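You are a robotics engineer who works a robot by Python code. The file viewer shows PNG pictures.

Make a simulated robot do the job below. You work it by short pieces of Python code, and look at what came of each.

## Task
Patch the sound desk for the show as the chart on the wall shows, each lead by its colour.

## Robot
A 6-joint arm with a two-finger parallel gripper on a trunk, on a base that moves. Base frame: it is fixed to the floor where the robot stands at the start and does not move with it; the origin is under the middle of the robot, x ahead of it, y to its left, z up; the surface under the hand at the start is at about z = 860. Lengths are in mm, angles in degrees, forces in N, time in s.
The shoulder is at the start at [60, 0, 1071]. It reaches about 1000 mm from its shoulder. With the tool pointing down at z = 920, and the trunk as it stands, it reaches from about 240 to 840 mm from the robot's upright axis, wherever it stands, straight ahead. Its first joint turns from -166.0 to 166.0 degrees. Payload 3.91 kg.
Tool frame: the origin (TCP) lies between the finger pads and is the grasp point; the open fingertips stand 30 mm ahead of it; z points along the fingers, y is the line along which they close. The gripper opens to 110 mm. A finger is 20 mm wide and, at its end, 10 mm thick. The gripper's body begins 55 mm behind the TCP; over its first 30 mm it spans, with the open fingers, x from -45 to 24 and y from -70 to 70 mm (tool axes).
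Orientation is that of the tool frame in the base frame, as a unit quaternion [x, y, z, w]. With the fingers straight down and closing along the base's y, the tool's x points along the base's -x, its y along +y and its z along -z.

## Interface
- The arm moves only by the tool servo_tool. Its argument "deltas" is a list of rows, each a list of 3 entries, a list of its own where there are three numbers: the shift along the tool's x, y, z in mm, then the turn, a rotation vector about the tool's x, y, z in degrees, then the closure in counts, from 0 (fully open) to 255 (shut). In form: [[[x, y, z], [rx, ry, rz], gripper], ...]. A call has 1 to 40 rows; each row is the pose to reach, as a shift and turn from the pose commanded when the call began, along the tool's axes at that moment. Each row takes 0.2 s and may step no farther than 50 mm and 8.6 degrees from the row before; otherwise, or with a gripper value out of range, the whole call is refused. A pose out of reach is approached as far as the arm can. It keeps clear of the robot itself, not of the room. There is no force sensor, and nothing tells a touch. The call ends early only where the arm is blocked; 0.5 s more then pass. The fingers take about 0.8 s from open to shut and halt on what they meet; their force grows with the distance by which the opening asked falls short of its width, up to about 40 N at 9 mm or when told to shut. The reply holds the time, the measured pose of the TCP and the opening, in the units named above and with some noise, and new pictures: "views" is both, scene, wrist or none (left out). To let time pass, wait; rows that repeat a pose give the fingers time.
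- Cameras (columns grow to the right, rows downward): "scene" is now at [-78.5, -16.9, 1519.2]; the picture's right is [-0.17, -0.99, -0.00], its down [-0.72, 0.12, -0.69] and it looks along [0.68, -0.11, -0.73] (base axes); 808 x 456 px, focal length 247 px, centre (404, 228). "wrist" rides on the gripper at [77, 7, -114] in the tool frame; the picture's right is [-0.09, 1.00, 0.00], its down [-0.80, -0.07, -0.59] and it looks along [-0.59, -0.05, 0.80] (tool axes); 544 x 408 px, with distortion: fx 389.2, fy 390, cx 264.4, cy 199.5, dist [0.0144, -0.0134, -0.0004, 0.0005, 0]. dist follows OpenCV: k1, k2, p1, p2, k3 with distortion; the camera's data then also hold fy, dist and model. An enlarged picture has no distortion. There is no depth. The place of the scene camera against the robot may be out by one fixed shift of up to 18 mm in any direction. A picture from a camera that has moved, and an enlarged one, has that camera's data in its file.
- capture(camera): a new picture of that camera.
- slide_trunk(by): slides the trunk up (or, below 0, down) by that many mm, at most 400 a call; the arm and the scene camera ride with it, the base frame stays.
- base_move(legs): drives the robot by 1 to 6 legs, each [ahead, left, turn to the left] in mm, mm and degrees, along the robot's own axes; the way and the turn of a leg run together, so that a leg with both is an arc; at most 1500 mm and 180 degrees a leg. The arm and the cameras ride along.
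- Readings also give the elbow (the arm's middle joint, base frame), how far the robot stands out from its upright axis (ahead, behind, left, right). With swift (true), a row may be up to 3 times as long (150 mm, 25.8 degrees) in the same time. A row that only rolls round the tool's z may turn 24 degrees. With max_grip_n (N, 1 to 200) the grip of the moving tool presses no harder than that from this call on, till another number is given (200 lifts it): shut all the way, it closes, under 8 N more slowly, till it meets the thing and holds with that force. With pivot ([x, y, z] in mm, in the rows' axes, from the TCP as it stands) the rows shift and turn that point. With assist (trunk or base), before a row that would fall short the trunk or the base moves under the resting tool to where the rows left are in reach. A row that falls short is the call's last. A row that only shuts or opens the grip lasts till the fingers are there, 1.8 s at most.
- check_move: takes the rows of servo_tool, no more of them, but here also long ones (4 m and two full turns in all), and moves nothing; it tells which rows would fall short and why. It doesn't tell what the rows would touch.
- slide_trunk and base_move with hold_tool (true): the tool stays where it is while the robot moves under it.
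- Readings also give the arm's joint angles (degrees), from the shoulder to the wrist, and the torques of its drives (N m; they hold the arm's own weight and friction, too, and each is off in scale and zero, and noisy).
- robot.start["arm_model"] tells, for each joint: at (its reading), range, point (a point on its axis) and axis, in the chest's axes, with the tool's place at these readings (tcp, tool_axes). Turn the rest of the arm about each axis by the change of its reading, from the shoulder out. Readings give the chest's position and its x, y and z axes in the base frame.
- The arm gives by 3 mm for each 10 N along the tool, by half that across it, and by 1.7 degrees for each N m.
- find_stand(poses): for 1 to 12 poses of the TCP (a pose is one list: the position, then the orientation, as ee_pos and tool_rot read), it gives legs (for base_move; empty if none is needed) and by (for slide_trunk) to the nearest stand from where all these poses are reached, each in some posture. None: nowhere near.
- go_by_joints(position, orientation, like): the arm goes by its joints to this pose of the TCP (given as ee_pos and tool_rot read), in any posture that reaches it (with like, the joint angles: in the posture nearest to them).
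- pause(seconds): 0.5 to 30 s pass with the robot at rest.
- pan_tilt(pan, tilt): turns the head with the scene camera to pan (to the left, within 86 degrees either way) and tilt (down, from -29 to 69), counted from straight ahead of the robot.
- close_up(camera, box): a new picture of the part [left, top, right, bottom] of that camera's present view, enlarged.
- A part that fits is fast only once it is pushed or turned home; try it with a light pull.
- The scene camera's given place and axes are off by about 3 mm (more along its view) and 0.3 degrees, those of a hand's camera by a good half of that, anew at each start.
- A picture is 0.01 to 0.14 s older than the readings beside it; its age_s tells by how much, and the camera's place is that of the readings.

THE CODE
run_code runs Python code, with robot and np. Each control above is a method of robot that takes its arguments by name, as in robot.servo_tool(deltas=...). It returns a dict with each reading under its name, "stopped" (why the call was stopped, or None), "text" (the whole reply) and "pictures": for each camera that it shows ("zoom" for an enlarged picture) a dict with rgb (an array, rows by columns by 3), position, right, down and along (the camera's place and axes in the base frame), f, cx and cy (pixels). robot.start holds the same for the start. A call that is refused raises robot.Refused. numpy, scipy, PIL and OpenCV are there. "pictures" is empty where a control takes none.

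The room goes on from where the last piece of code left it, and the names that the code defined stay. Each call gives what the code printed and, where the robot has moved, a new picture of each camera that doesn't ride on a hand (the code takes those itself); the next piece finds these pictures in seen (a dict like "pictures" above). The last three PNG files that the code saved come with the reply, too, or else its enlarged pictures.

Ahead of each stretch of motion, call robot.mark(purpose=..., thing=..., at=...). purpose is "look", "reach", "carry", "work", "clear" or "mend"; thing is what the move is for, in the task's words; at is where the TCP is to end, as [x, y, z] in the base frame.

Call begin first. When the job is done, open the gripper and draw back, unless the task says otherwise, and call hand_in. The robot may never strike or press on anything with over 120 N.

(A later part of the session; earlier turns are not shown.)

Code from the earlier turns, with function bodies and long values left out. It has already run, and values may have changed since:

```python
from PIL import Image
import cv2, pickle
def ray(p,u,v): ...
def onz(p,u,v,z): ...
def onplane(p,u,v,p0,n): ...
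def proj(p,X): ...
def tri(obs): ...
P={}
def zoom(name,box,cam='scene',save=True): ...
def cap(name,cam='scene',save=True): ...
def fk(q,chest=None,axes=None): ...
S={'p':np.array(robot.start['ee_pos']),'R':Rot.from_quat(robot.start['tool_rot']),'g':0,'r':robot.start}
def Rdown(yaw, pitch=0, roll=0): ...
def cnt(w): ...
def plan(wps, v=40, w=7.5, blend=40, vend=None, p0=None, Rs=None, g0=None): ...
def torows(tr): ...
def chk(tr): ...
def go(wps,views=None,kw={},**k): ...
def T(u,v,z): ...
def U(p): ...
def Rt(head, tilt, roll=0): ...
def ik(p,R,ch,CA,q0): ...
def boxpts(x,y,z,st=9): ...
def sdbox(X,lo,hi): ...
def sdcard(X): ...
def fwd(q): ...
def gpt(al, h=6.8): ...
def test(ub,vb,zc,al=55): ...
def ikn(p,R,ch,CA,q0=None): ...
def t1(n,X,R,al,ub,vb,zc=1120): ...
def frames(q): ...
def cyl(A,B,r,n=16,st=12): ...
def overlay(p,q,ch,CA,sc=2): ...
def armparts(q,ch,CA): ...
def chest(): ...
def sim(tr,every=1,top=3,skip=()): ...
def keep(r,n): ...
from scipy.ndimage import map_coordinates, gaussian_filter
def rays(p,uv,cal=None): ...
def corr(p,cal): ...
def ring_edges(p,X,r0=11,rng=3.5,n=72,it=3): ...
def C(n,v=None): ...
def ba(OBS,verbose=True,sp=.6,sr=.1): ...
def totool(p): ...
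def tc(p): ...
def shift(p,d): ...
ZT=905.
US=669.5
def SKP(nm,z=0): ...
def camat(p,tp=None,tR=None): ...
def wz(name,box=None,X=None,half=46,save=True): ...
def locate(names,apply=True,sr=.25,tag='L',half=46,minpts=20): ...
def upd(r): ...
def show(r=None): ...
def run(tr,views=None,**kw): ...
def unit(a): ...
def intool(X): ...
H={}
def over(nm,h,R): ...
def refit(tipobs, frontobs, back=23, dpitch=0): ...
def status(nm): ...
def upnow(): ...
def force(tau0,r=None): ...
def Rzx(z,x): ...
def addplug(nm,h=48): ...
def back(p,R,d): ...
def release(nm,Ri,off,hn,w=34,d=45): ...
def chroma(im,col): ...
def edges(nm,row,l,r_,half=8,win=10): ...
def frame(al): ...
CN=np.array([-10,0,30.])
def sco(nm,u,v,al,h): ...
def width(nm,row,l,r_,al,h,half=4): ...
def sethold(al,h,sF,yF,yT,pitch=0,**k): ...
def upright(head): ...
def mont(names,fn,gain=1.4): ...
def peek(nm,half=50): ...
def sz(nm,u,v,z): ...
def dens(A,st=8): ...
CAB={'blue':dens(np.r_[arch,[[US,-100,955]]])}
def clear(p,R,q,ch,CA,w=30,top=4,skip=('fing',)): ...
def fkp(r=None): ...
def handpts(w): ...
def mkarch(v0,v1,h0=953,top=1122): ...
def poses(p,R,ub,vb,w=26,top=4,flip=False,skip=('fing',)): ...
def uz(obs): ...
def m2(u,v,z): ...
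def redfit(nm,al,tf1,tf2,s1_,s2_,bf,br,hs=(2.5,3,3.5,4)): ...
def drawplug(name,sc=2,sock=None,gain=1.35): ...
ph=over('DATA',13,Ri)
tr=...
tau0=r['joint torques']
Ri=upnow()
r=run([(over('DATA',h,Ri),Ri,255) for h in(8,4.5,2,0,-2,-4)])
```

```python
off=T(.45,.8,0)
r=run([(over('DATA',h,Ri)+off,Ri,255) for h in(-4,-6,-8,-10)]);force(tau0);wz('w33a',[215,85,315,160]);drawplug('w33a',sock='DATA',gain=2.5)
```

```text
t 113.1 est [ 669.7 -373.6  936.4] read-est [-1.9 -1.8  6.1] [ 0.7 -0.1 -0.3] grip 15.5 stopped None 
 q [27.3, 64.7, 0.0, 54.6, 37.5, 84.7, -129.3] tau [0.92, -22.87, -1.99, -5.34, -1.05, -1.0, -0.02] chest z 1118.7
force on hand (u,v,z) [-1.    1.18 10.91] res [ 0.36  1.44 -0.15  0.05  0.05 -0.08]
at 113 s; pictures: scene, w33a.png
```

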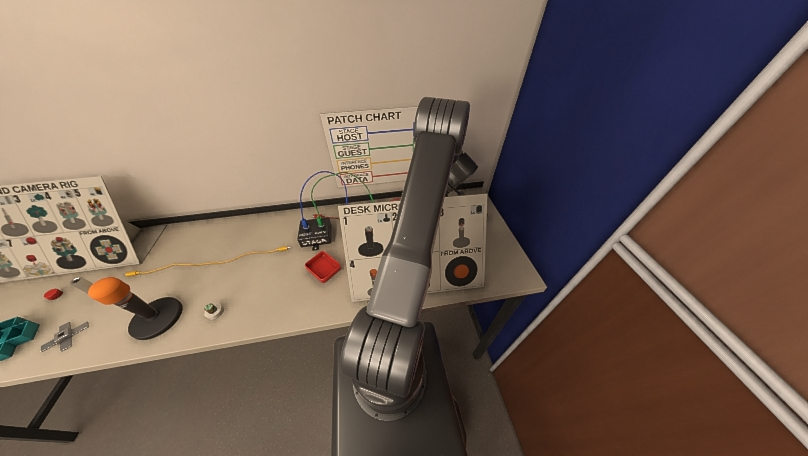

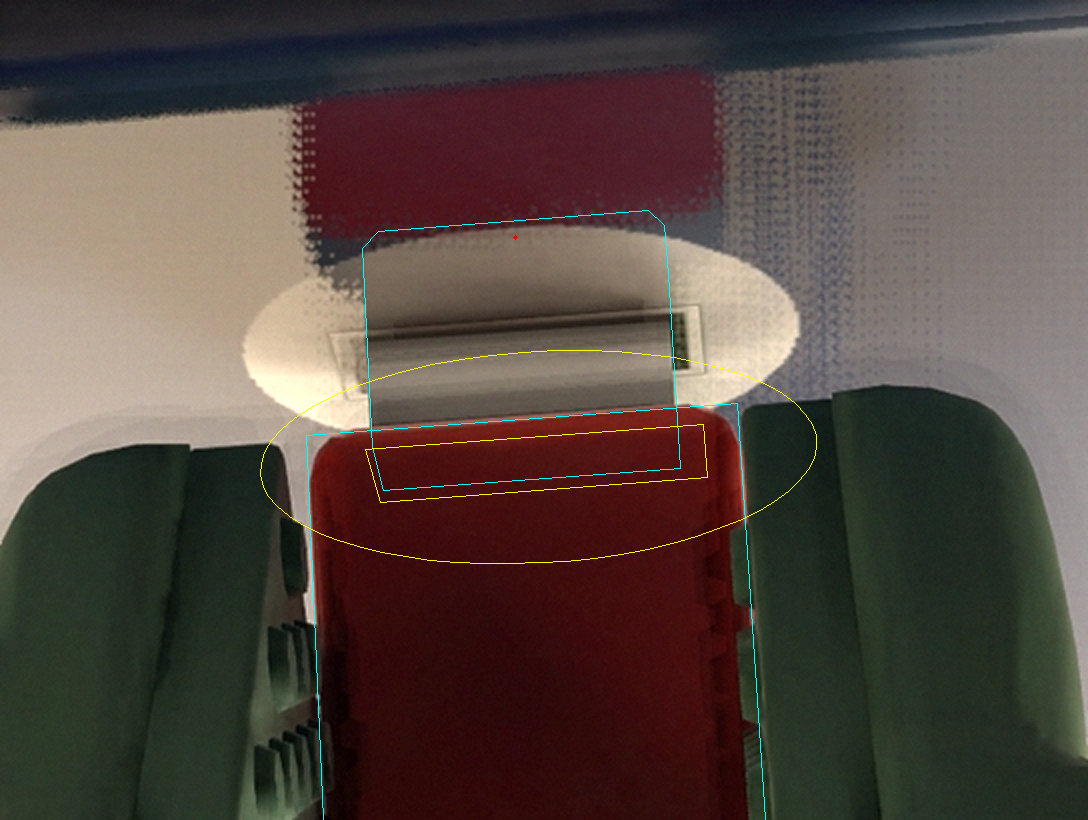

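```python
r=run([(over('DATA',h,Ri)+off,Ri,255) for h in(-12.5,-15,-17,-18.5,-18.5)]);force(tau0);wz('w34p',[215,85,315,160]);drawplug('w34p',gain=2.5)
```

```text
t 114.2 est [ 669.7 -373.6  927.9] read-est [-1.6 -0.   9.6] [ 1.  -0.1 -0.1] grip 15.5 stopped None 
 q [27.4, 65.3, 0.0, 54.4, 37.8, 84.6, -129.7] tau [0.56, -16.7, -1.9, -2.51, -2.19, -1.72, -0.01] chest z 1118.3
force on hand (u,v,z) [ 0.61  0.63 21.72] res [ 0.02  1.1  -0.2  -0.01  0.05 -0.12]
at 114 s; pictures: scene, w34p.png
```

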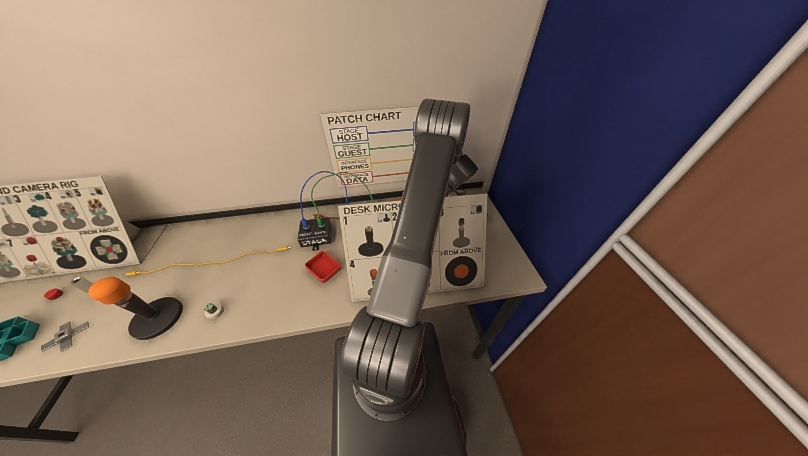

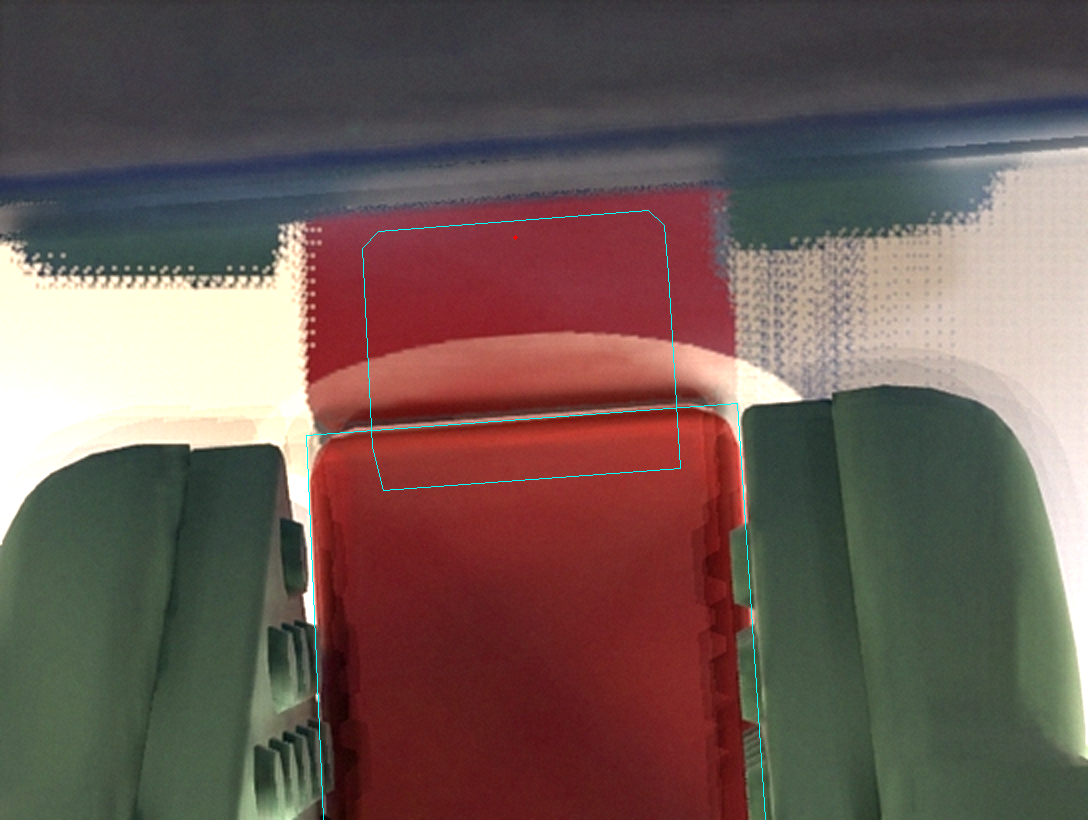

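```python
r=run([(over('DATA',h,Ri)+off,Ri,255) for h in(-12,-7.2)]);force(tau0);wz('w34q',[215,85,315,160],save=False);mont(['w34p','w34q'],'m.png',2)
a=zoom('s34a',[285,195,375,245])
```

```text
t 114.8 est [ 669.7 -373.6  939.2] read-est [-1.4  0.5 -1.3] [ 0.1 -0.1 -0.5] grip 15.5 stopped None 
 q [27.1, 64.7, 0.0, 55.0, 37.2, 84.0, -129.2] tau [-0.8, -29.87, -1.93, -6.27, 0.16, 1.06, 0.0] chest z 1118.3
force on hand (u,v,z) [ 1.23 -1.86 -1.48] res [-0.1   0.69 -0.16 -0.02  0.03 -0.07]
at 115 s; pictures: scene, m.png, s34a.png
```

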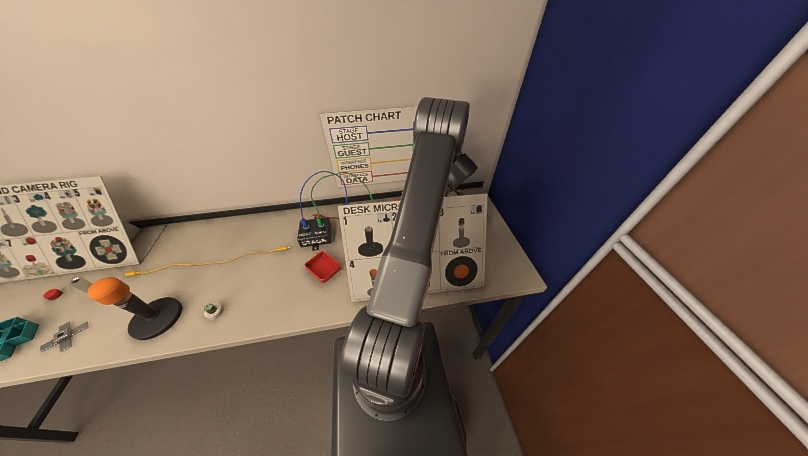

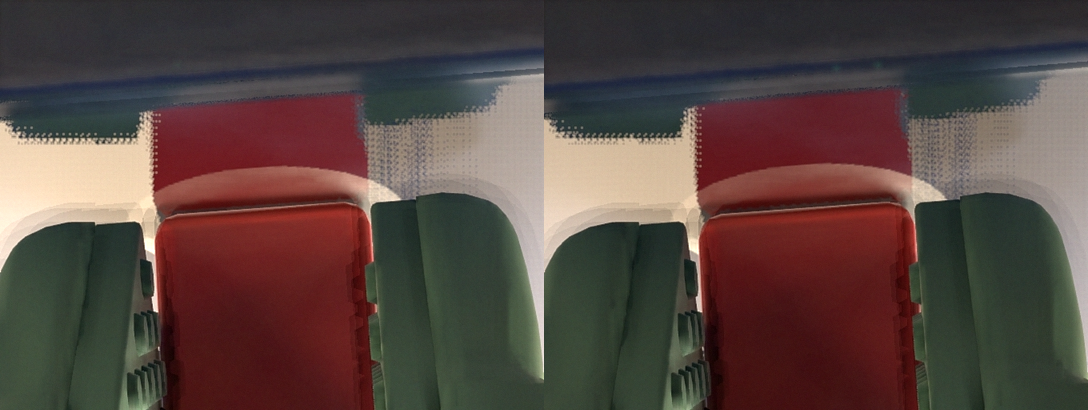

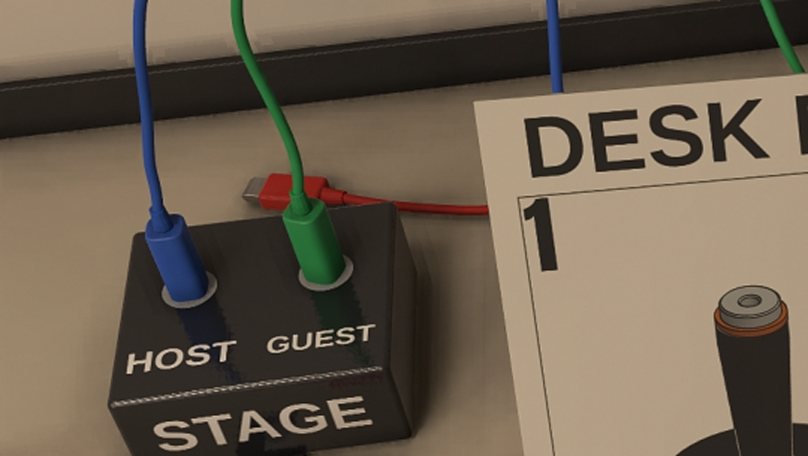

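```python
def vedge(nm,col,row,win=7,half=6):
    a=P[nm]['rgb'][:,col-half:col+half+1].astype(float).mean(1);g=np.linalg.norm(np.gradient(gaussian_filter(a,(0.7,0)),axis=0),axis=1)
    j=row-win+g[row-win:row+win+1].argmax();w=g[j-2:j+3]-g[j-2:j+3].min();return (w@np.arange(j-2,j+3))/w.sum()
def gap(nm,col,rrow,brow,al,h,top):
    a=vedge(nm,col,rrow);b=vedge(nm,col,brow,win=4);s1_=sco(nm,col,a,al,h+11)[0];s2_=sco(nm,col,b,al,h+top)[0];print(nm,round(a,1),round(b,1),'ring s',s1_,'body s',s2_,'gap',round(s1_-s2_,2))
gap('w12p',262,188,212,52,5.55,7.5);gap('w17p',258,178,199,51,7.3,7.5);gap('w22p',258,200,224,52,6.9,7.5);gap('w27p',256,208,225,47,6,7.5)
gap('w33a',262,113,209,48,3.2,3.6);gap('w34p',262,166,209,48,3.2,3.6);gap('w34q',262,163,209,48,3.2,3.6)
Image.fromarray(np.clip(cv2.resize(P['w34p']['rgb'][140:260,130:400],None,fx=4,fy=4,interpolation=cv2.INTER_CUBIC)*2.,0,255).astype(np.uint8)).save('m.png')
```

```text
w12p 186.6 211.4 ring s 20.24 body s 20.1 gap 0.14
w17p 177.1 194.2 ring s 24.58 body s 25.17 gap -0.59
w22p 198.9 219.1 ring s 22.94 body s 23.29 gap -0.35
w27p 206.7 226.2 ring s 23.27 body s 23.35 gap -0.08
w33a 112.8 209.5 ring s 21.16 body s 16.56 gap 4.6
w34p 166.7 207.5 ring s 16.86 body s 16.73 gap 0.13
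w34q 163.9 207.5 ring s 17.08 body s 16.73 gap 0.35
at 115 s; pictures: m.png
```

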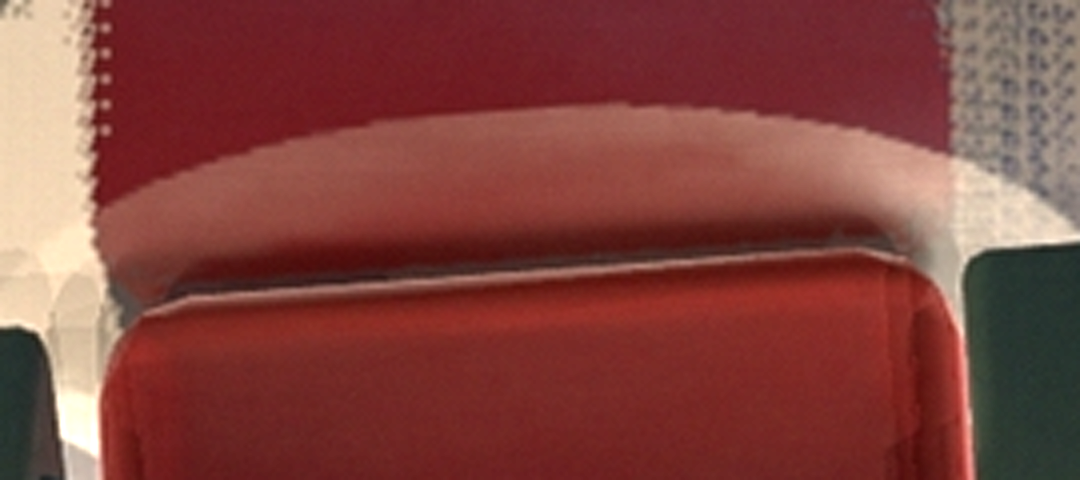

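```python
r=run([(over('DATA',-5.4,Ri)+off,Ri,255)]);force(tau0);wz('w34r',[215,85,315,160],save=False);gap('w34r',262,163,209,48,3.2,3.6);mont(['w34p','w34r'],'m.png',2)
SO=SKP('GUEST')-onz(P['s34a'],326,272,ZT);print(U(SO));print('redL',sz('s34a',245,191,864),sz('s34a',262,192,864),sz('s34a',328,194,864),[sz('s34a',u,v,862) for u,v in[(350,199),(400,206),(450,209),(488,210)]])
```

```text
t 115.2 est [ 669.7 -373.6  941. ] read-est [-1.3 -1.4 -2.8] [-0.2  0.1 -0.3] grip 15.5 stopped None 
 q [27.0, 64.4, 0.0, 55.4, 36.9, 83.5, -129.1] tau [-1.85, -34.76, -1.94, -7.6, 1.39, 1.7, 0.05] chest z 1117.6
force on hand (u,v,z) [-0.19 -3.88 -8.67] res [ 0.21 -0.07  0.08  0.04 -0.01  0.01]
w34r 160.6 207.2 ring s 17.35 body s 16.75 gap 0.6
[ 0.7  5.6 -0. ]
redL [770.6  61.  864. ] [768.5  53.3 864. ] [762.   23.6 864. ] [array([759.1,  14.2, 862. ]), array([750.5,  -8.4, 862. ]), array([744.5, -30.7, 862. ]), array([740.9, -47.7, 862. ])]
at 115 s; pictures: scene, m.png
```

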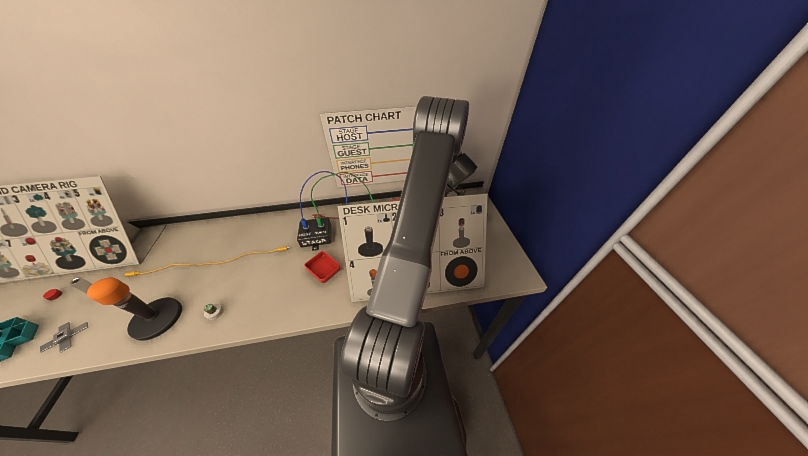

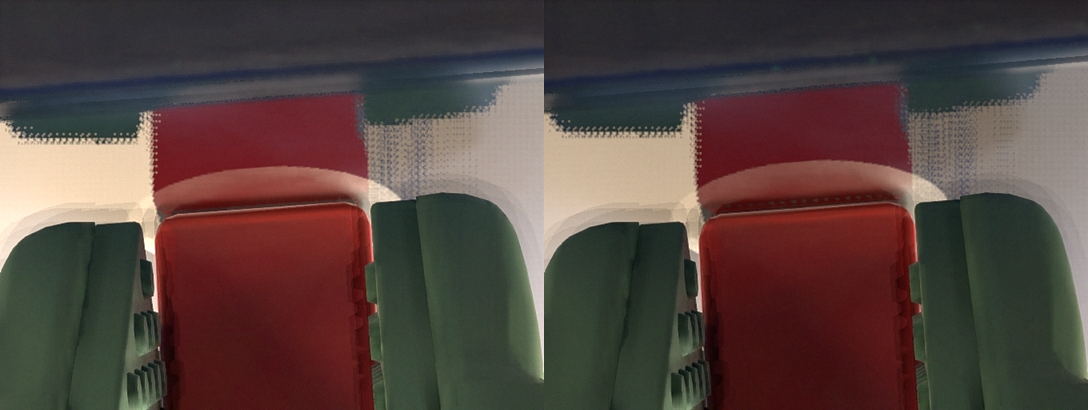

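```python
r=run([(over('DATA',h,Ri)+off,Ri,255) for h in(-11,-15.5)]);force(tau0);wz('w34s',[215,85,315,160],save=False);gap('w34s',262,165,209,48,3.2,3.6)
release('DATA',Ri,off,-10,w=36);addplug('DATA',38)
CAB['red']=dens(np.array([[US,-350,942],[675,-340,985],[700,-290,990],[730,-200,920],[738,-110,865],[755,0,862.]]))
al=46;Rg=Rt(-96,al);pg=T(767,36,860.5)-Rg.apply(CN)
tr=plan([(T(685,-400,1050),Rzx((0,.66,-.75),(-.55,-.63,-.55)),cnt(36)),(T(725,-290,1140),Rzx((0,.66,-.75),(-1,0,0)),cnt(36)),(T(755,-110,1150),Rzx((.05,.68,-.73),(-.55,.6,.55)),cnt(36)),(T(762,10,1070),Rt(-96,44),cnt(36)),(pg+[0,0,80],Rg,cnt(36),28)],v=45,w=8)
sim(tr,2,top=4);print(poses(pg,Rg,64,-167,w=36,top=8,skip=()));chk(tr)
```

```text
t 115.8 est [ 669.7 -373.6  930.9] read-est [-1.5 -1.9  6.9] [ 0.4 -0.2 -0.4] grip 15.5 stopped None 
 q [27.2, 65.0, 0.0, 54.8, 37.4, 84.1, -129.5] tau [-0.33, -21.74, -2.03, -4.14, -0.91, -1.07, -0.06] chest z 1119.0
force on hand (u,v,z) [-0.96 -0.89 14.11] res [ 0.23  0.54 -0.02  0.03  0.02 -0.12]
w34s 163.8 207.5 ring s 17.09 body s 16.73 gap 0.36
t 118.3 est [ 669.5 -403.7  979.7] read-est [-1.8  0.8  1.1] [ 0.2  0.1 -0.2] grip 35.8 stopped None 
 q [29.4, 62.6, 0.0, 51.4, 36.0, 89.8, -127.5] tau [0.15, -29.42, -1.99, -7.6, -0.06, 0.52, 0.02] chest z 1118.3
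0 [ 671. -403.  984.] e=0 [  29.   63.   51.   36.   90. -125.] [(32, 'fing', 'pDATA'), (34, 'fing', '~red'), (51, 'fing', 'intf'), (52, 'fing', 'spl')]
2 [ 677. -402. 1013.] e=0 [  29.   61.   49.   36.   93. -109.] [(35, 'fing', '~red'), (52, 'fing', 'pDATA'), (75, 'fing', 'spl'), (76, 'fing', 'intf')]
4 [ 684. -398. 1045.] e=0 [ 28.  59.  48.  36.  95. -90.] [(52, 'fing', '~red'), (78, 'fend', 'chart'), (78, 'fing', 'pDATA'), (81, 'fend', 'wall')]
6 [ 695. -373. 1072.] e=0 [ 26.  56.  48.  37.  96. -71.] [(62, 'fing', '~red'), (73, 'fend', 'chart'), (74, 'fend', 'wall'), (95, 'fing', 'pDATA')]
8 [ 706. -342. 1097.] e=0 [ 23.  54.  48.  38.  96. -52.] [(67, 'fend', 'wall'), (75, 'fing', '~red'), (77, 'fend', 'chart'), (107, 'cam', 'card')]
10 [ 717. -311. 1123.] e=0 [ 20.  52.  47.  39.  96. -32.] [(61, 'fend', 'wall'), (71, 'bulge', 'chart'), (92, 'fing', '~red'), (98, 'fing', '~green')]
12 [ 728. -274. 1140.] e=0 [ 17.  50.  47.  40.  95. -13.] [(56, 'fend', 'wall'), (64, 'bulge', 'chart'), (87, 'fing', '~green'), (110, 'fing', '~red')]
14 [ 736. -224. 1144.] e=0 [13. 49. 49. 41. 92.  6.] [(50, 'bulge', 'chart'), (53, 'bulge', 'wall'), (63, 'fing', '~green'), (115, 'fing', '~blue')]
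16 [ 745. -173. 1147.] e=0 [ 8. 48. 51. 43. 88. 24.] [(41, 'bulge', 'chart'), (44, 'bulge', 'wall'), (50, 'fing', '~green'), (82, 'fing', '~blue')]
18 [ 753. -122. 1148.] e=0 [ 4. 47. 52. 43. 83. 43.] [(30, 'body', 'chart'), (34, 'body', 'wall'), (52, 'fing', '~green'), (58, 'fing', '~blue')]
20 [ 757.  -72. 1125.] e=0 [-1. 48. 54. 44. 78. 60.] [(24, 'body', 'chart'), (28, 'body', 'wall'), (42, 'body', '~green'), (51, 'fing', '~blue')]
22 [ 760.  -23. 1092.] e=0 [-5. 50. 56. 46. 71. 76.] [(25, 'body', 'chart'), (28, 'body', 'wall'), (30, 'body', '~blue'), (31, 'body', '~green')]
24 [ 763.   11. 1051.] e=0 [-8. 54. 56. 48. 66. 85.] [(27, 'body', 'chart'), (27, 'body', 'wall'), (28, 'body', '~blue'), (28, 'body', '~green')]
26 [765.  18. 996.] e=0 [-8. 59. 57. 51. 63. 80.] [(25, 'body', 'wall'), (26, 'body', 'chart'), (36, 'body', '~green'), (46, 'body', '~blue')]
28 [765.  21. 969.] e=0 [-8. 61. 57. 53. 61. 78.] [(24, 'body', 'wall'), (26, 'body', 'chart'), (37, 'body', '~green'), (45, 'fore', '~blue')]
(array([-7., 69., 54., 55., 59., 72.]), [(0, 'fing', 'table'), (1, 'fore', '~green'), (4, 'fore', '~blue'), (10, 'body', 'stage'), (18, 'bulge', 'intf'), (23, 'fend', 'chart'), (24, 'body', 'wall'), (25, 'fing', '~red')])
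would fall short: row 24, 25, 26, 27, 28, 29 (row 24: joint 6 at its end (1 is at the shoulder); short by 8.0 mm and 102.0 degrees; another posture of the arm reaches the last pose; with assist the robot looks for a place from which the rows are in reach)
at 118 s; pictures: scene, wrelDATA.png
```

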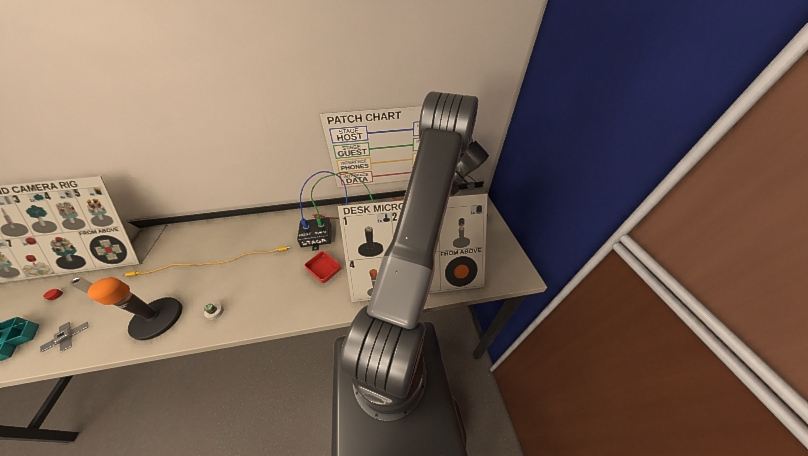

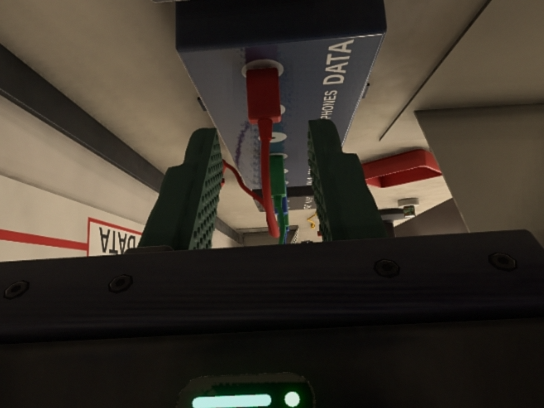

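```python
def torows(tr):
    Ri=S['R'].inv();rows=[];prev=np.zeros(3)
    for p,R,g in tr:
        rv=np.degrees((Ri*R).as_rotvec());n=np.linalg.norm(rv)
        if n>90:
            alt=rv*(n-360)/n
            if np.linalg.norm(alt-prev)<np.linalg.norm(rv-prev): rv=alt
        prev=rv;rows.append([[round(float(x),3) for x in Ri.apply(p-S['p'])],[round(float(x),3) for x in rv],int(g)])
    return rows
chk(tr)
wz('w35a',[217,45,308,113],save=False)
Image.fromarray(np.clip(cv2.resize(P['w35a']['rgb'],None,fx=2,fy=2,interpolation=cv2.INTER_CUBIC)*2.5,0,255).astype(np.uint8)).save('m.png')
```

```text
every row is in reach
at 118 s; pictures: scene, m.png
```

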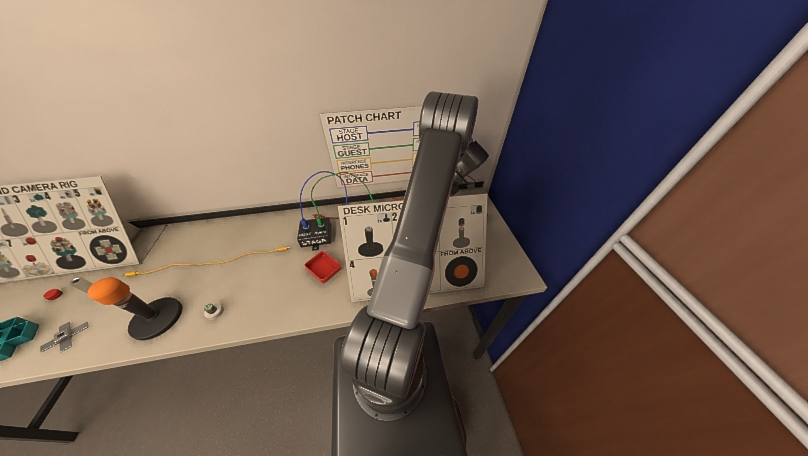

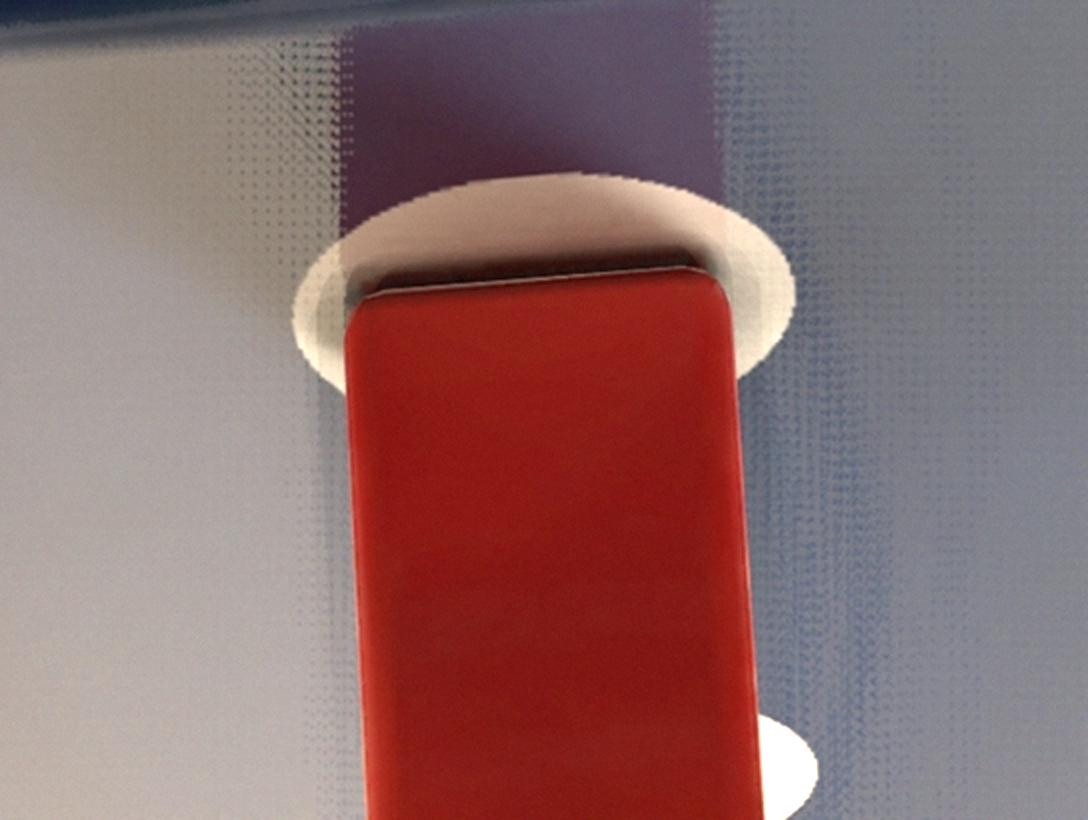

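```python
robot.mark(purpose='reach',thing='red lead, second plug',at=list(pg))
r=run(tr,views='both');keep(r,'36');print('fk',fkp(),'read',U(S['mp']))
```

```text
t 125.3 est [765.5  21.4 968.5] read-est [0.7 0.  1.2] [-0.1  0.4 -0.4] grip 35.8 stopped None 
 q [-8.2, 61.0, 0.0, 56.5, 52.5, 61.6, 78.2] tau [0.77, -29.11, -1.98, -7.41, 0.12, 0.22, 0.06] chest z 1118.6
fk [766.7  22.9 970.8] read [766.1  21.5 969.7]
at 125 s; pictures: scene, w36.png
```

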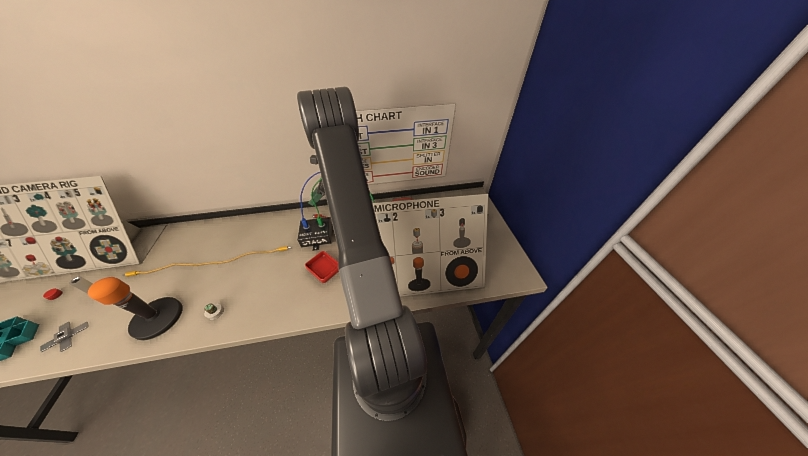

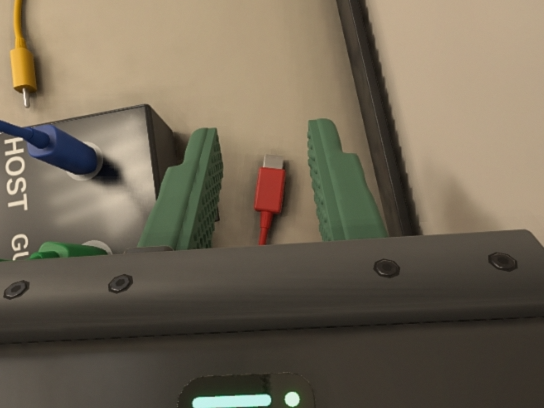

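```python
wz('w36a',[225,148,316,216],save=False)
Image.fromarray(np.clip(cv2.resize(P['w36a']['rgb'],None,fx=2,fy=2,interpolation=cv2.INTER_CUBIC)*1.3,0,255).astype(np.uint8)).save('m.png')
```

```text
at 125 s; pictures: m.png
```

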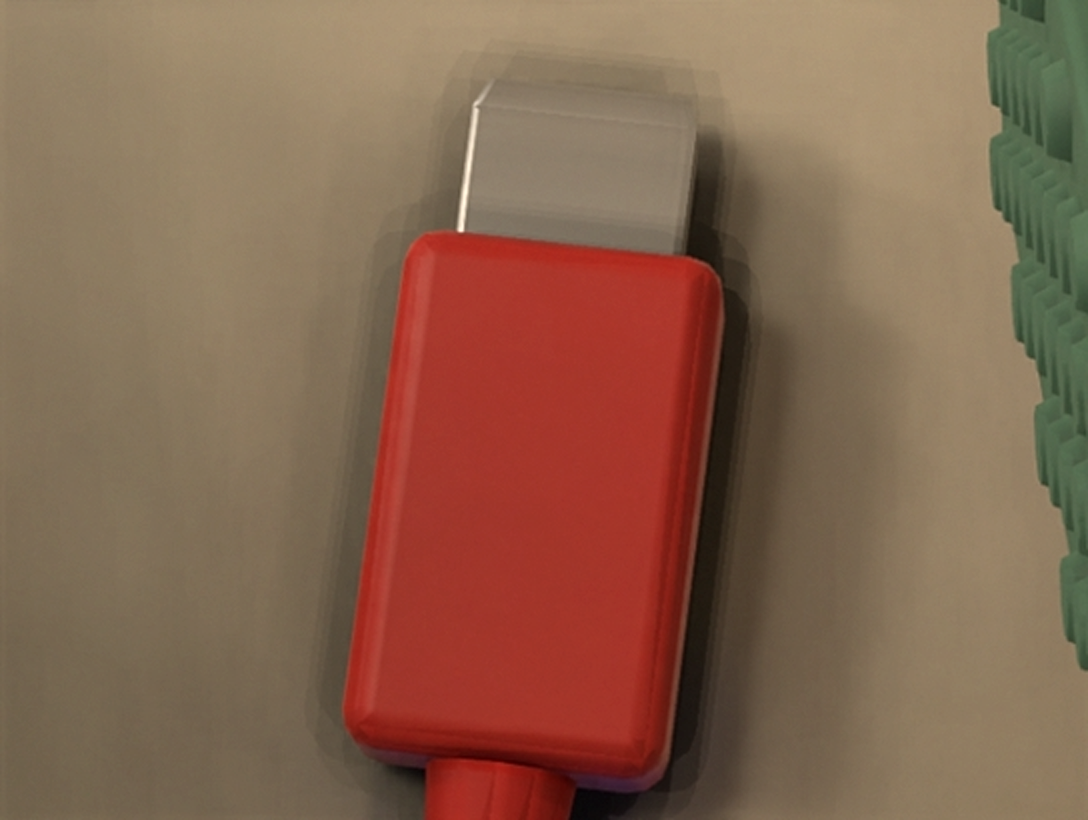

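```python
for z in(968.5,970,971.5):
    tp=S['p'].copy();tp[2]=z;c=camat('w36a',tp)
    tf=m2(590,90,865.5);bf=m2(568,245,867.5);br=m2(502,760,867.5);dd=unit(br-bf)
    print(z,tf,bf,br,'total',round(np.linalg.norm((tf-br)[:2]),2),'body',round(np.linalg.norm(bf-br),2),'hd',round(np.degrees(np.arctan2(dd[1],dd[0])),1))
    w=camat('w36',tp);print('   corner',U(onz(w,148,104,905)),'HOST ring edge',U(onz(w,104,160,905)),'lip',U(onz(w,338,10,860)),U(onz(w,388,230,860)))
S['p'][2]=969.7;c=camat('w36a');bf=m2(568,245,867.5);br=m2(502,760,867.5);dd=unit(br-bf)
for al,hd in((46,-102),(46,-100),(48,-100),(48,-104),(45,-105)):
    Rg=Rt(hd,al);G=bf+dd*18;G[0]+=2;G[2]=860.3;pg=T(*G)-Rg.apply(CN);print(al,hd,poses(pg,Rg,64,-167,w=34,top=9,skip=()))
```

```text
968.5 [772.   61.4 865.5] [769.4  52.8 867.5] [761.5  26.6 867.5] total 36.26 body 27.29 hd -106.8
   corner [708.   91.4 905. ] HOST ring edge [680.4  64.3 905. ] lip [831.8 155.2 860. ] [832.7   3.4 860. ]
970 [772.   61.8 865.5] [769.4  53.1 867.5] [761.5  26.8 867.5] total 36.48 body 27.46 hd -106.8
   corner [707.6  92.1 905. ] HOST ring edge [679.7  64.8 905. ] lip [832.2 156.2 860. ] [833.1   3.5 860. ]
971.5 [772.   62.2 865.5] [769.4  53.5 867.5] [761.4  27.1 867.5] total 36.71 body 27.64 hd -106.8
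   corner [707.1  92.9 905. ] HOST ring edge [679.1  65.3 905. ] lip [832.5 157.2 860. ] [833.5   3.5 860. ]
46 -102 (array([-7., 68., 58., 58., 53., 73.]), [(0, 'fing', 'table'), (1, 'fore', '~green'), (4, 'fore', '~blue'), (5, 'body', 'stage'), (14, 'bulge', 'intf'), (25, 'body', 'pGUEST'), (26, 'fing', '~red'), (30, 'body', 'wall'), (35, 'body', 'chart')])
46 -100 (array([-7., 68., 57., 57., 55., 72.]), [(0, 'fing', 'table'), (2, 'fore', '~green'), (3, 'fore', '~blue'), (6, 'body', 'stage'), (14, 'bulge', 'intf'), (26, 'fing', '~red'), (27, 'body', 'pGUEST'), (28, 'body', 'wall'), (32, 'body', 'chart')])
48 -100 (array([-6., 69., 57., 59., 56., 70.]), [(0, 'fing', 'table'), (2, 'fore', '~blue'), (2, 'fore', '~green'), (6, 'body', 'stage'), (11, 'bulge', 'intf'), (25, 'fing', '~red'), (27, 'body', 'pGUEST'), (29, 'body', 'wall'), (31, 'body', 'lip')])
48 -104 (array([-7., 68., 59., 62., 52., 71.]), [(0, 'fing', 'table'), (1, 'fore', '~blue'), (2, 'body', 'stage'), (3, 'fore', '~green'), (10, 'bulge', 'intf'), (23, 'body', 'pGUEST'), (26, 'fing', '~red'), (30, 'bulge', 'pIN1'), (32, 'body', 'wall')])
45 -105 (array([-8., 67., 60., 58., 50., 75.]), [(0, 'fing', 'table'), (2, 'fore', '~green'), (4, 'fore', '~blue'), (6, 'body', 'stage'), (17, 'bulge', 'intf'), (22, 'body', 'pGUEST'), (28, 'fing', '~red'), (32, 'body', 'wall'), (32, 'bulge', 'pIN1')])
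at 125 s; pictures: none, as the robot has not moved
```

```python
al=46;Rg=Rt(-103,al);G=bf+dd*18.3;G[0]+=1.5;G[2]=860.2;pg=T(*G)-Rg.apply(CN)
robot.mark(purpose='reach',thing='red lead, second plug',at=list(pg))
r=run(plan([(pg+[0,0,28],Rg,cnt(33),25),(pg,Rg,cnt(33),12)]))
r=run([(S['p'],S['R'],cnt(22)),(S['p'],S['R'],255)],views='wrist');keep(r,'37')
wz('w37a',[200,100,330,198],save=False)
Image.fromarray(np.clip(cv2.resize(P['w37a']['rgb'],None,fx=2,fy=2,interpolation=cv2.INTER_CUBIC)*1.6,0,255).astype(np.uint8)).save('m.png')
```

```text
t 127.0 est [762.4  21.3 888.2] read-est [ 1.6 -0.1  0.8] [-0.1  0.1 -0.4] grip 33.9 stopped None 
 q [-8.3, 67.2, 0.0, 59.3, 58.9, 51.5, 73.3] tau [0.08, -30.07, -2.06, -6.61, 0.31, 0.16, -0.02] chest z 1118.6
t 128.2 est [762.4  21.3 888.2] read-est [ 1.7 -0.3  0.7] [-0.1  0.1 -0.4] grip 15.7 stopped None 
 q [-8.2, 67.2, 0.0, 59.3, 59.0, 51.5, 73.2] tau [0.11, -29.24, -1.92, -6.15, 0.08, 0.24, 0.06] chest z 1118.6
at 128 s; pictures: scene, w37.png, m.png
```

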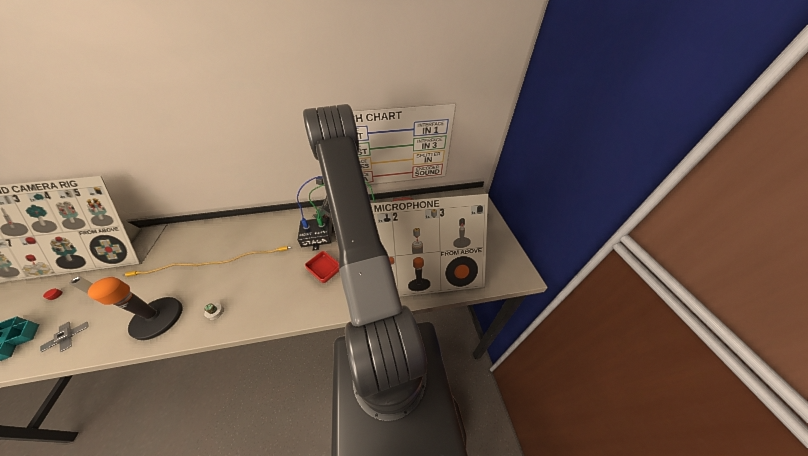

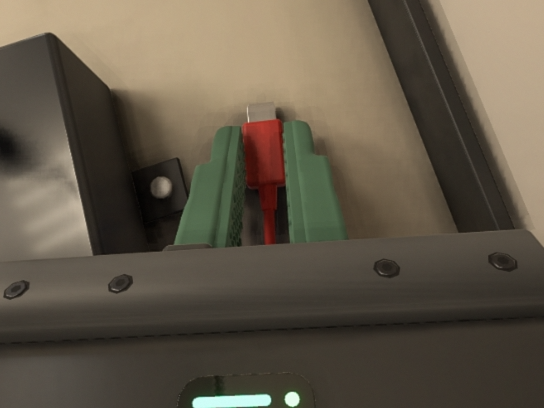

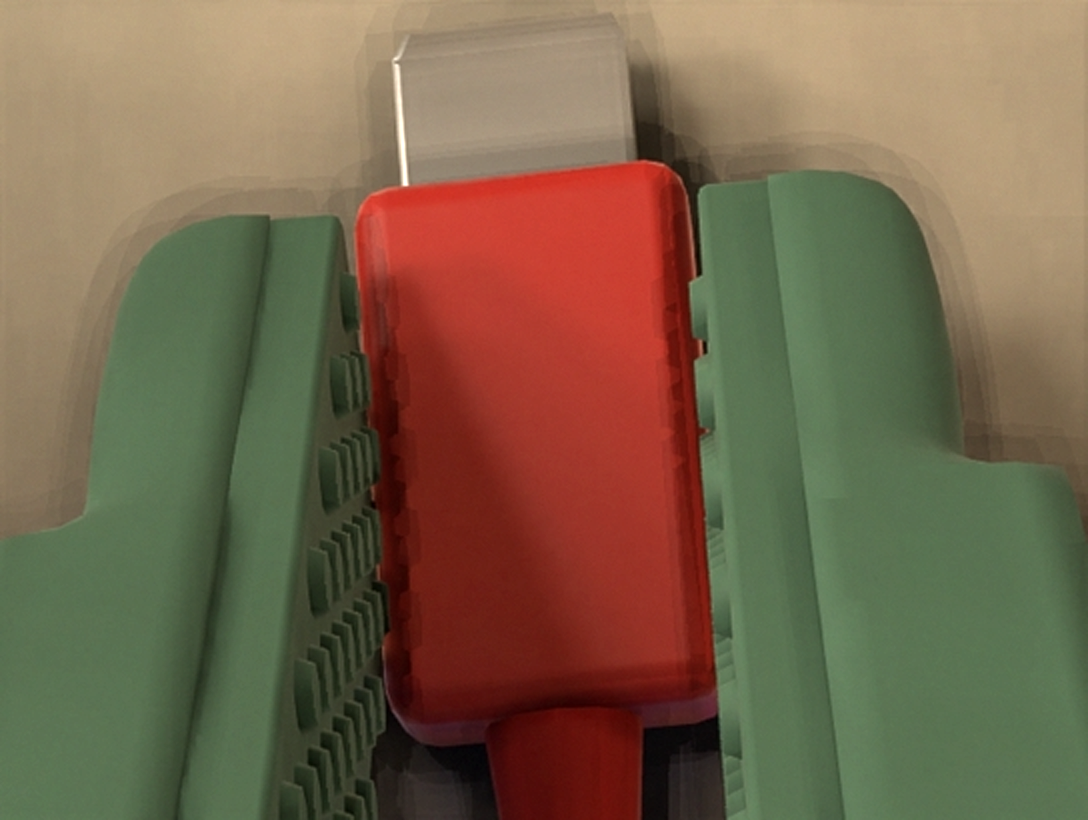

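```python
redfit('w37a',46,(408,36),(612,14),(399,140),(632,118),(522,174),(557,704),hs=(3,3.5,4,4.5))
sethold(46,3.8,17.1,-.25,-.45,pitch=0)
Ri=upright(-90);ph=over('SOUND',13,Ri);print(U(ph))
wp=[(T(764,20,945),Rt(-101,42),255,25),(T(765,-40,1020),Rt(-93,12),255,35),(T(762,-300,1030),Rt(-90,-5),255,42),(T(755,-490,1015),Rt(-90,-32),255,40),(T(715,-550,995),Ri,255,30),(ph+[0,0,18]+T(5,0,0),Ri,255,25),(ph,Ri,255,14)]
tr=plan(wp,w=8);sim(tr,2,top=4);chk(tr)
```

```text
3 tip [26.74 -0.43] edge yaw 1.46 blade w 11.97 y -0.46 front [17.87 -0.2 ] rear [-9.55 -0.13] total 36.3 body 27.42
3.5 tip [26.52 -0.41] edge yaw 1.46 blade w 11.93 y -0.44 front [17.68 -0.18] rear [-9.65 -0.11] total 36.17 body 27.33
4 tip [26.31 -0.39] edge yaw 1.41 blade w 11.89 y -0.4 front [17.49 -0.16] rear [-9.76 -0.09] total 36.07 body 27.25
4.5 tip [26.09 -0.37] edge yaw 1.42 blade w 11.85 y -0.38 front [17.3  -0.13] rear [-9.86 -0.06] total 35.95 body 27.16
[ 669.  -555.8  959.1]
0 [763.  21. 895.] e=0 [-8. 66. 59. 58. 52. 74.] [(2, 'fore', '~blue'), (3, 'fore', '~green'), (7, 'fing', 'table'), (12, 'body', 'stage')]
2 [764.  18. 937.] e=0 [-9. 62. 59. 50. 54. 81.] [(20, 'fore', '~green'), (21, 'fore', '~blue'), (28, 'body', 'wall'), (32, 'body', 'chart')]
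4 [764.  -6. 978.] e=0 [-11.  58.  58.  33.  58.  92.] [(24, 'body', 'wall'), (25, 'body', 'chart'), (37, 'body', '~green'), (44, 'body', '~blue')]
6 [ 765.  -41. 1013.] e=0 [-13.  55.  56.  15.  65. 100.] [(20, 'body', 'chart'), (22, 'body', 'wall'), (35, 'body', '~blue'), (37, 'body', '~green')]
8 [ 764. -114. 1023.] e=0 [-9. 54. 57.  8. 67. 98.] [(19, 'body', 'chart'), (22, 'body', 'wall'), (36, 'body', '~green'), (38, 'body', '~blue')]
10 [ 763. -197. 1026.] e=0 [-3. 54. 58.  2. 68. 93.] [(20, 'body', 'chart'), (23, 'body', 'wall'), (37, 'body', '~green'), (64, 'fing', '~red')]
12 [ 762. -280. 1029.] e=0 [ 2. 54. 57. -4. 68. 89.] [(21, 'body', 'chart'), (25, 'body', 'wall'), (49, 'fing', '~red'), (70, 'body', '~green')]
14 [ 760. -360. 1025.] e=0 [  7.  56.  58. -15.  65.  89.] [(24, 'body', 'chart'), (27, 'body', 'wall'), (73, 'fing', '~red'), (88, 'fing', 'pDATA')]
16 [ 757. -439. 1019.] e=0 [ 11.  59.  58. -28.  61.  92.] [(27, 'body', 'chart'), (30, 'body', 'wall'), (90, 'cam', '~red'), (91, 'fing', 'spl')]
18 [ 743. -506. 1009.] e=0 [ 15.  60.  62. -42.  55.  99.] [(40, 'body', 'chart'), (44, 'body', 'wall'), (77, 'cam', '~red'), (78, 'fing', 'spl')]
20 [ 710. -546.  993.] e=0 [ 19.  60.  70. -58.  49. 111.] [(57, 'cam', '~red'), (59, 'fing', 'enc'), (68, 'fore', 'card'), (73, 'cam', 'pDATA')]
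22 [ 675. -555.  972.] e=0 [ 21.  60.  78. -66.  44. 119.] [(38, 'fing', 'enc'), (40, 'fore', 'card'), (46, 'cam', '~red'), (60, 'cam', 'pDATA')]
24 [ 669. -556.  959.] e=0 [ 22.  60.  79. -68.  43. 122.] [(25, 'fing', 'enc'), (30, 'fore', 'card'), (43, 'cam', '~red'), (52, 'cam', 'pDATA')]
every row is in reach
at 128 s; pictures: scene
```

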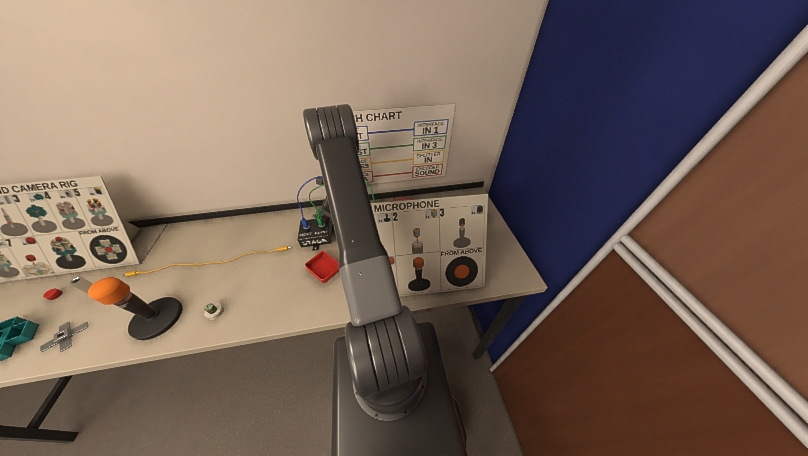

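```python
sethold(46,3.2,17.3,-.3,-.45,pitch=0)
Ri=upright(-90);ph=over('SOUND',13,Ri)
tr=plan([(T(763,20,945),Rt(-101,42),255,25),(T(762,-40,1020),Rt(-93,12),255,35),(T(760,-300,1030),Rt(-90,-5),255,42),(T(750,-500,1015),Rt(-90,-32),255,40)],w=8)
robot.mark(purpose='carry',thing='red lead to ENCODER SOUND',at=list(ph))
r=run(tr,views='both');keep(r,'38');zoom('s38a',[340,110,520,230])
```

```text
t 133.3 est [ 750. -500. 1015.] read-est [-2.5  0.2 -1.7] [ 0.3 -0.1 -0.4] grip 15.6 stopped None 
 q [14.6, 60.2, 0.0, 59.2, -37.0, 57.8, 95.0] tau [0.11, -29.7, -2.01, -7.65, -1.32, 0.12, 0.04] chest z 1118.6
at 133 s; pictures: scene, w38.png, s38a.png
```

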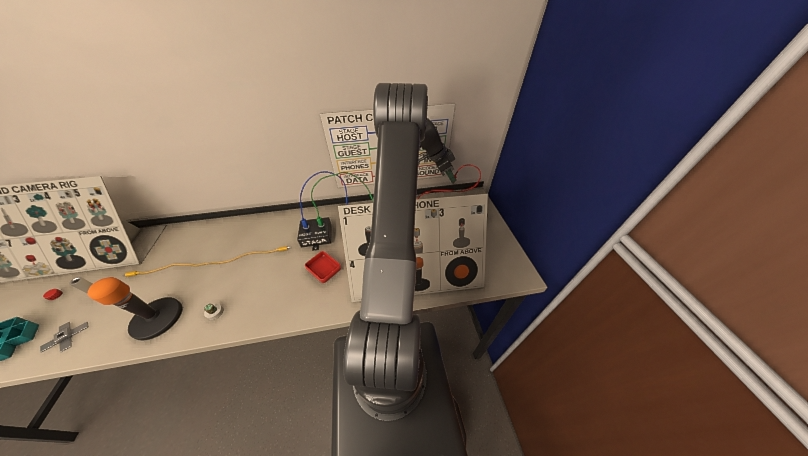

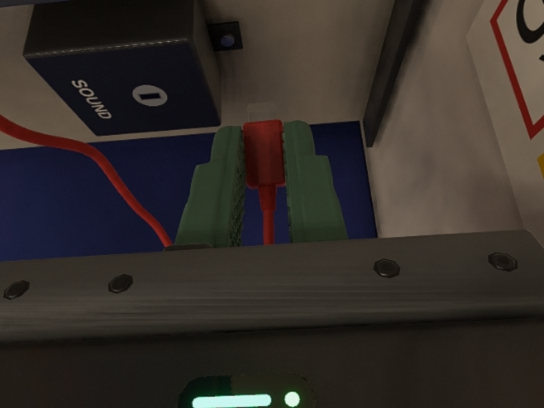

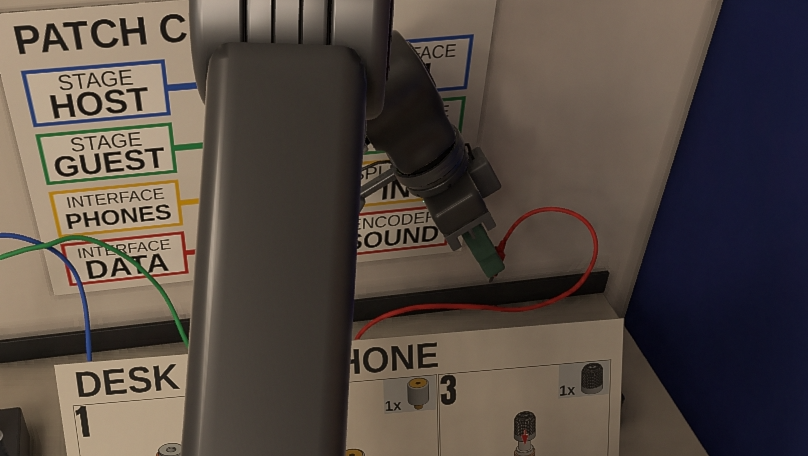

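```python
ph=over('SOUND',14,Ri)
tr=plan([(T(728,-548,985),Ri,255,30),(ph+[0,0,10]+T(14,0,0),Ri,255,22),(ph,Ri,255,14)],w=8);sim(tr,2,top=3)
r=run(tr,views='both');keep(r,'39');tau0=r['joint torques'];zoom('s39a',[340,110,520,230])
locate(['SOUND'],half=50,sr=.15);status('SOUND');print('tool y',U(S['R'].apply([0,1,0]))*57.3)
wz('w39a',[215,55,315,130]);drawplug('w39a',sock='SOUND',gain=2)
```

```text
0 [ 747. -506. 1011.] e=0 [ 15.  61.  60. -39.  57.  96.] [(36, 'body', 'chart'), (40, 'body', 'wall'), (81, 'fing', 'spl')]
2 [ 729. -540.  989.] e=0 [ 17.  62.  66. -54.  51. 108.] [(55, 'body', 'chart'), (56, 'fing', 'enc'), (58, 'body', 'wall')]
4 [ 696. -553.  974.] e=0 [ 20.  61.  73. -63.  47. 116.] [(40, 'fing', 'enc'), (46, 'cam', '~red'), (51, 'fore', 'card')]
6 [ 672. -555.  962.] e=0 [ 21.  60.  78. -67.  44. 121.] [(29, 'fing', 'enc'), (34, 'fore', 'card'), (43, 'cam', '~red')]
7 [ 669. -555.  960.] e=0 [ 21.  60.  79. -68.  44. 121.] [(27, 'fing', 'enc'), (31, 'fore', 'card'), (43, 'cam', '~red')]
t 135.2 est [ 669.3 -555.2  960.3] read-est [-2.8 -0.4  0.7] [ 0.   0.1 -0.1] grip 15.6 stopped None 
 q [21.2, 60.0, 0.0, 79.5, -67.4, 44.0, 121.6] tau [0.11, -28.01, -2.0, -6.19, -0.63, 0.43, -0.05] chest z 1118.6
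  SOUND seen at [1.83, -4.57] r 11.25 n 72
locate d [-1.78  1.55 -1.28] rot [ 0.25  0.12 -0.  ] sd [0.13 0.31 0.23 0.1  0.1  0.15] rms mm 0.052
tip - socket [-1.87  1.74 12.61] lean deg [-0.12  0.25] F [ 4.32 -0.3  40.22] d [69.46 -1.6  71.92]
tool y [57.3  0.   0.8]
at 135 s; pictures: scene, w39.png, s39a.png, w39a.png
```

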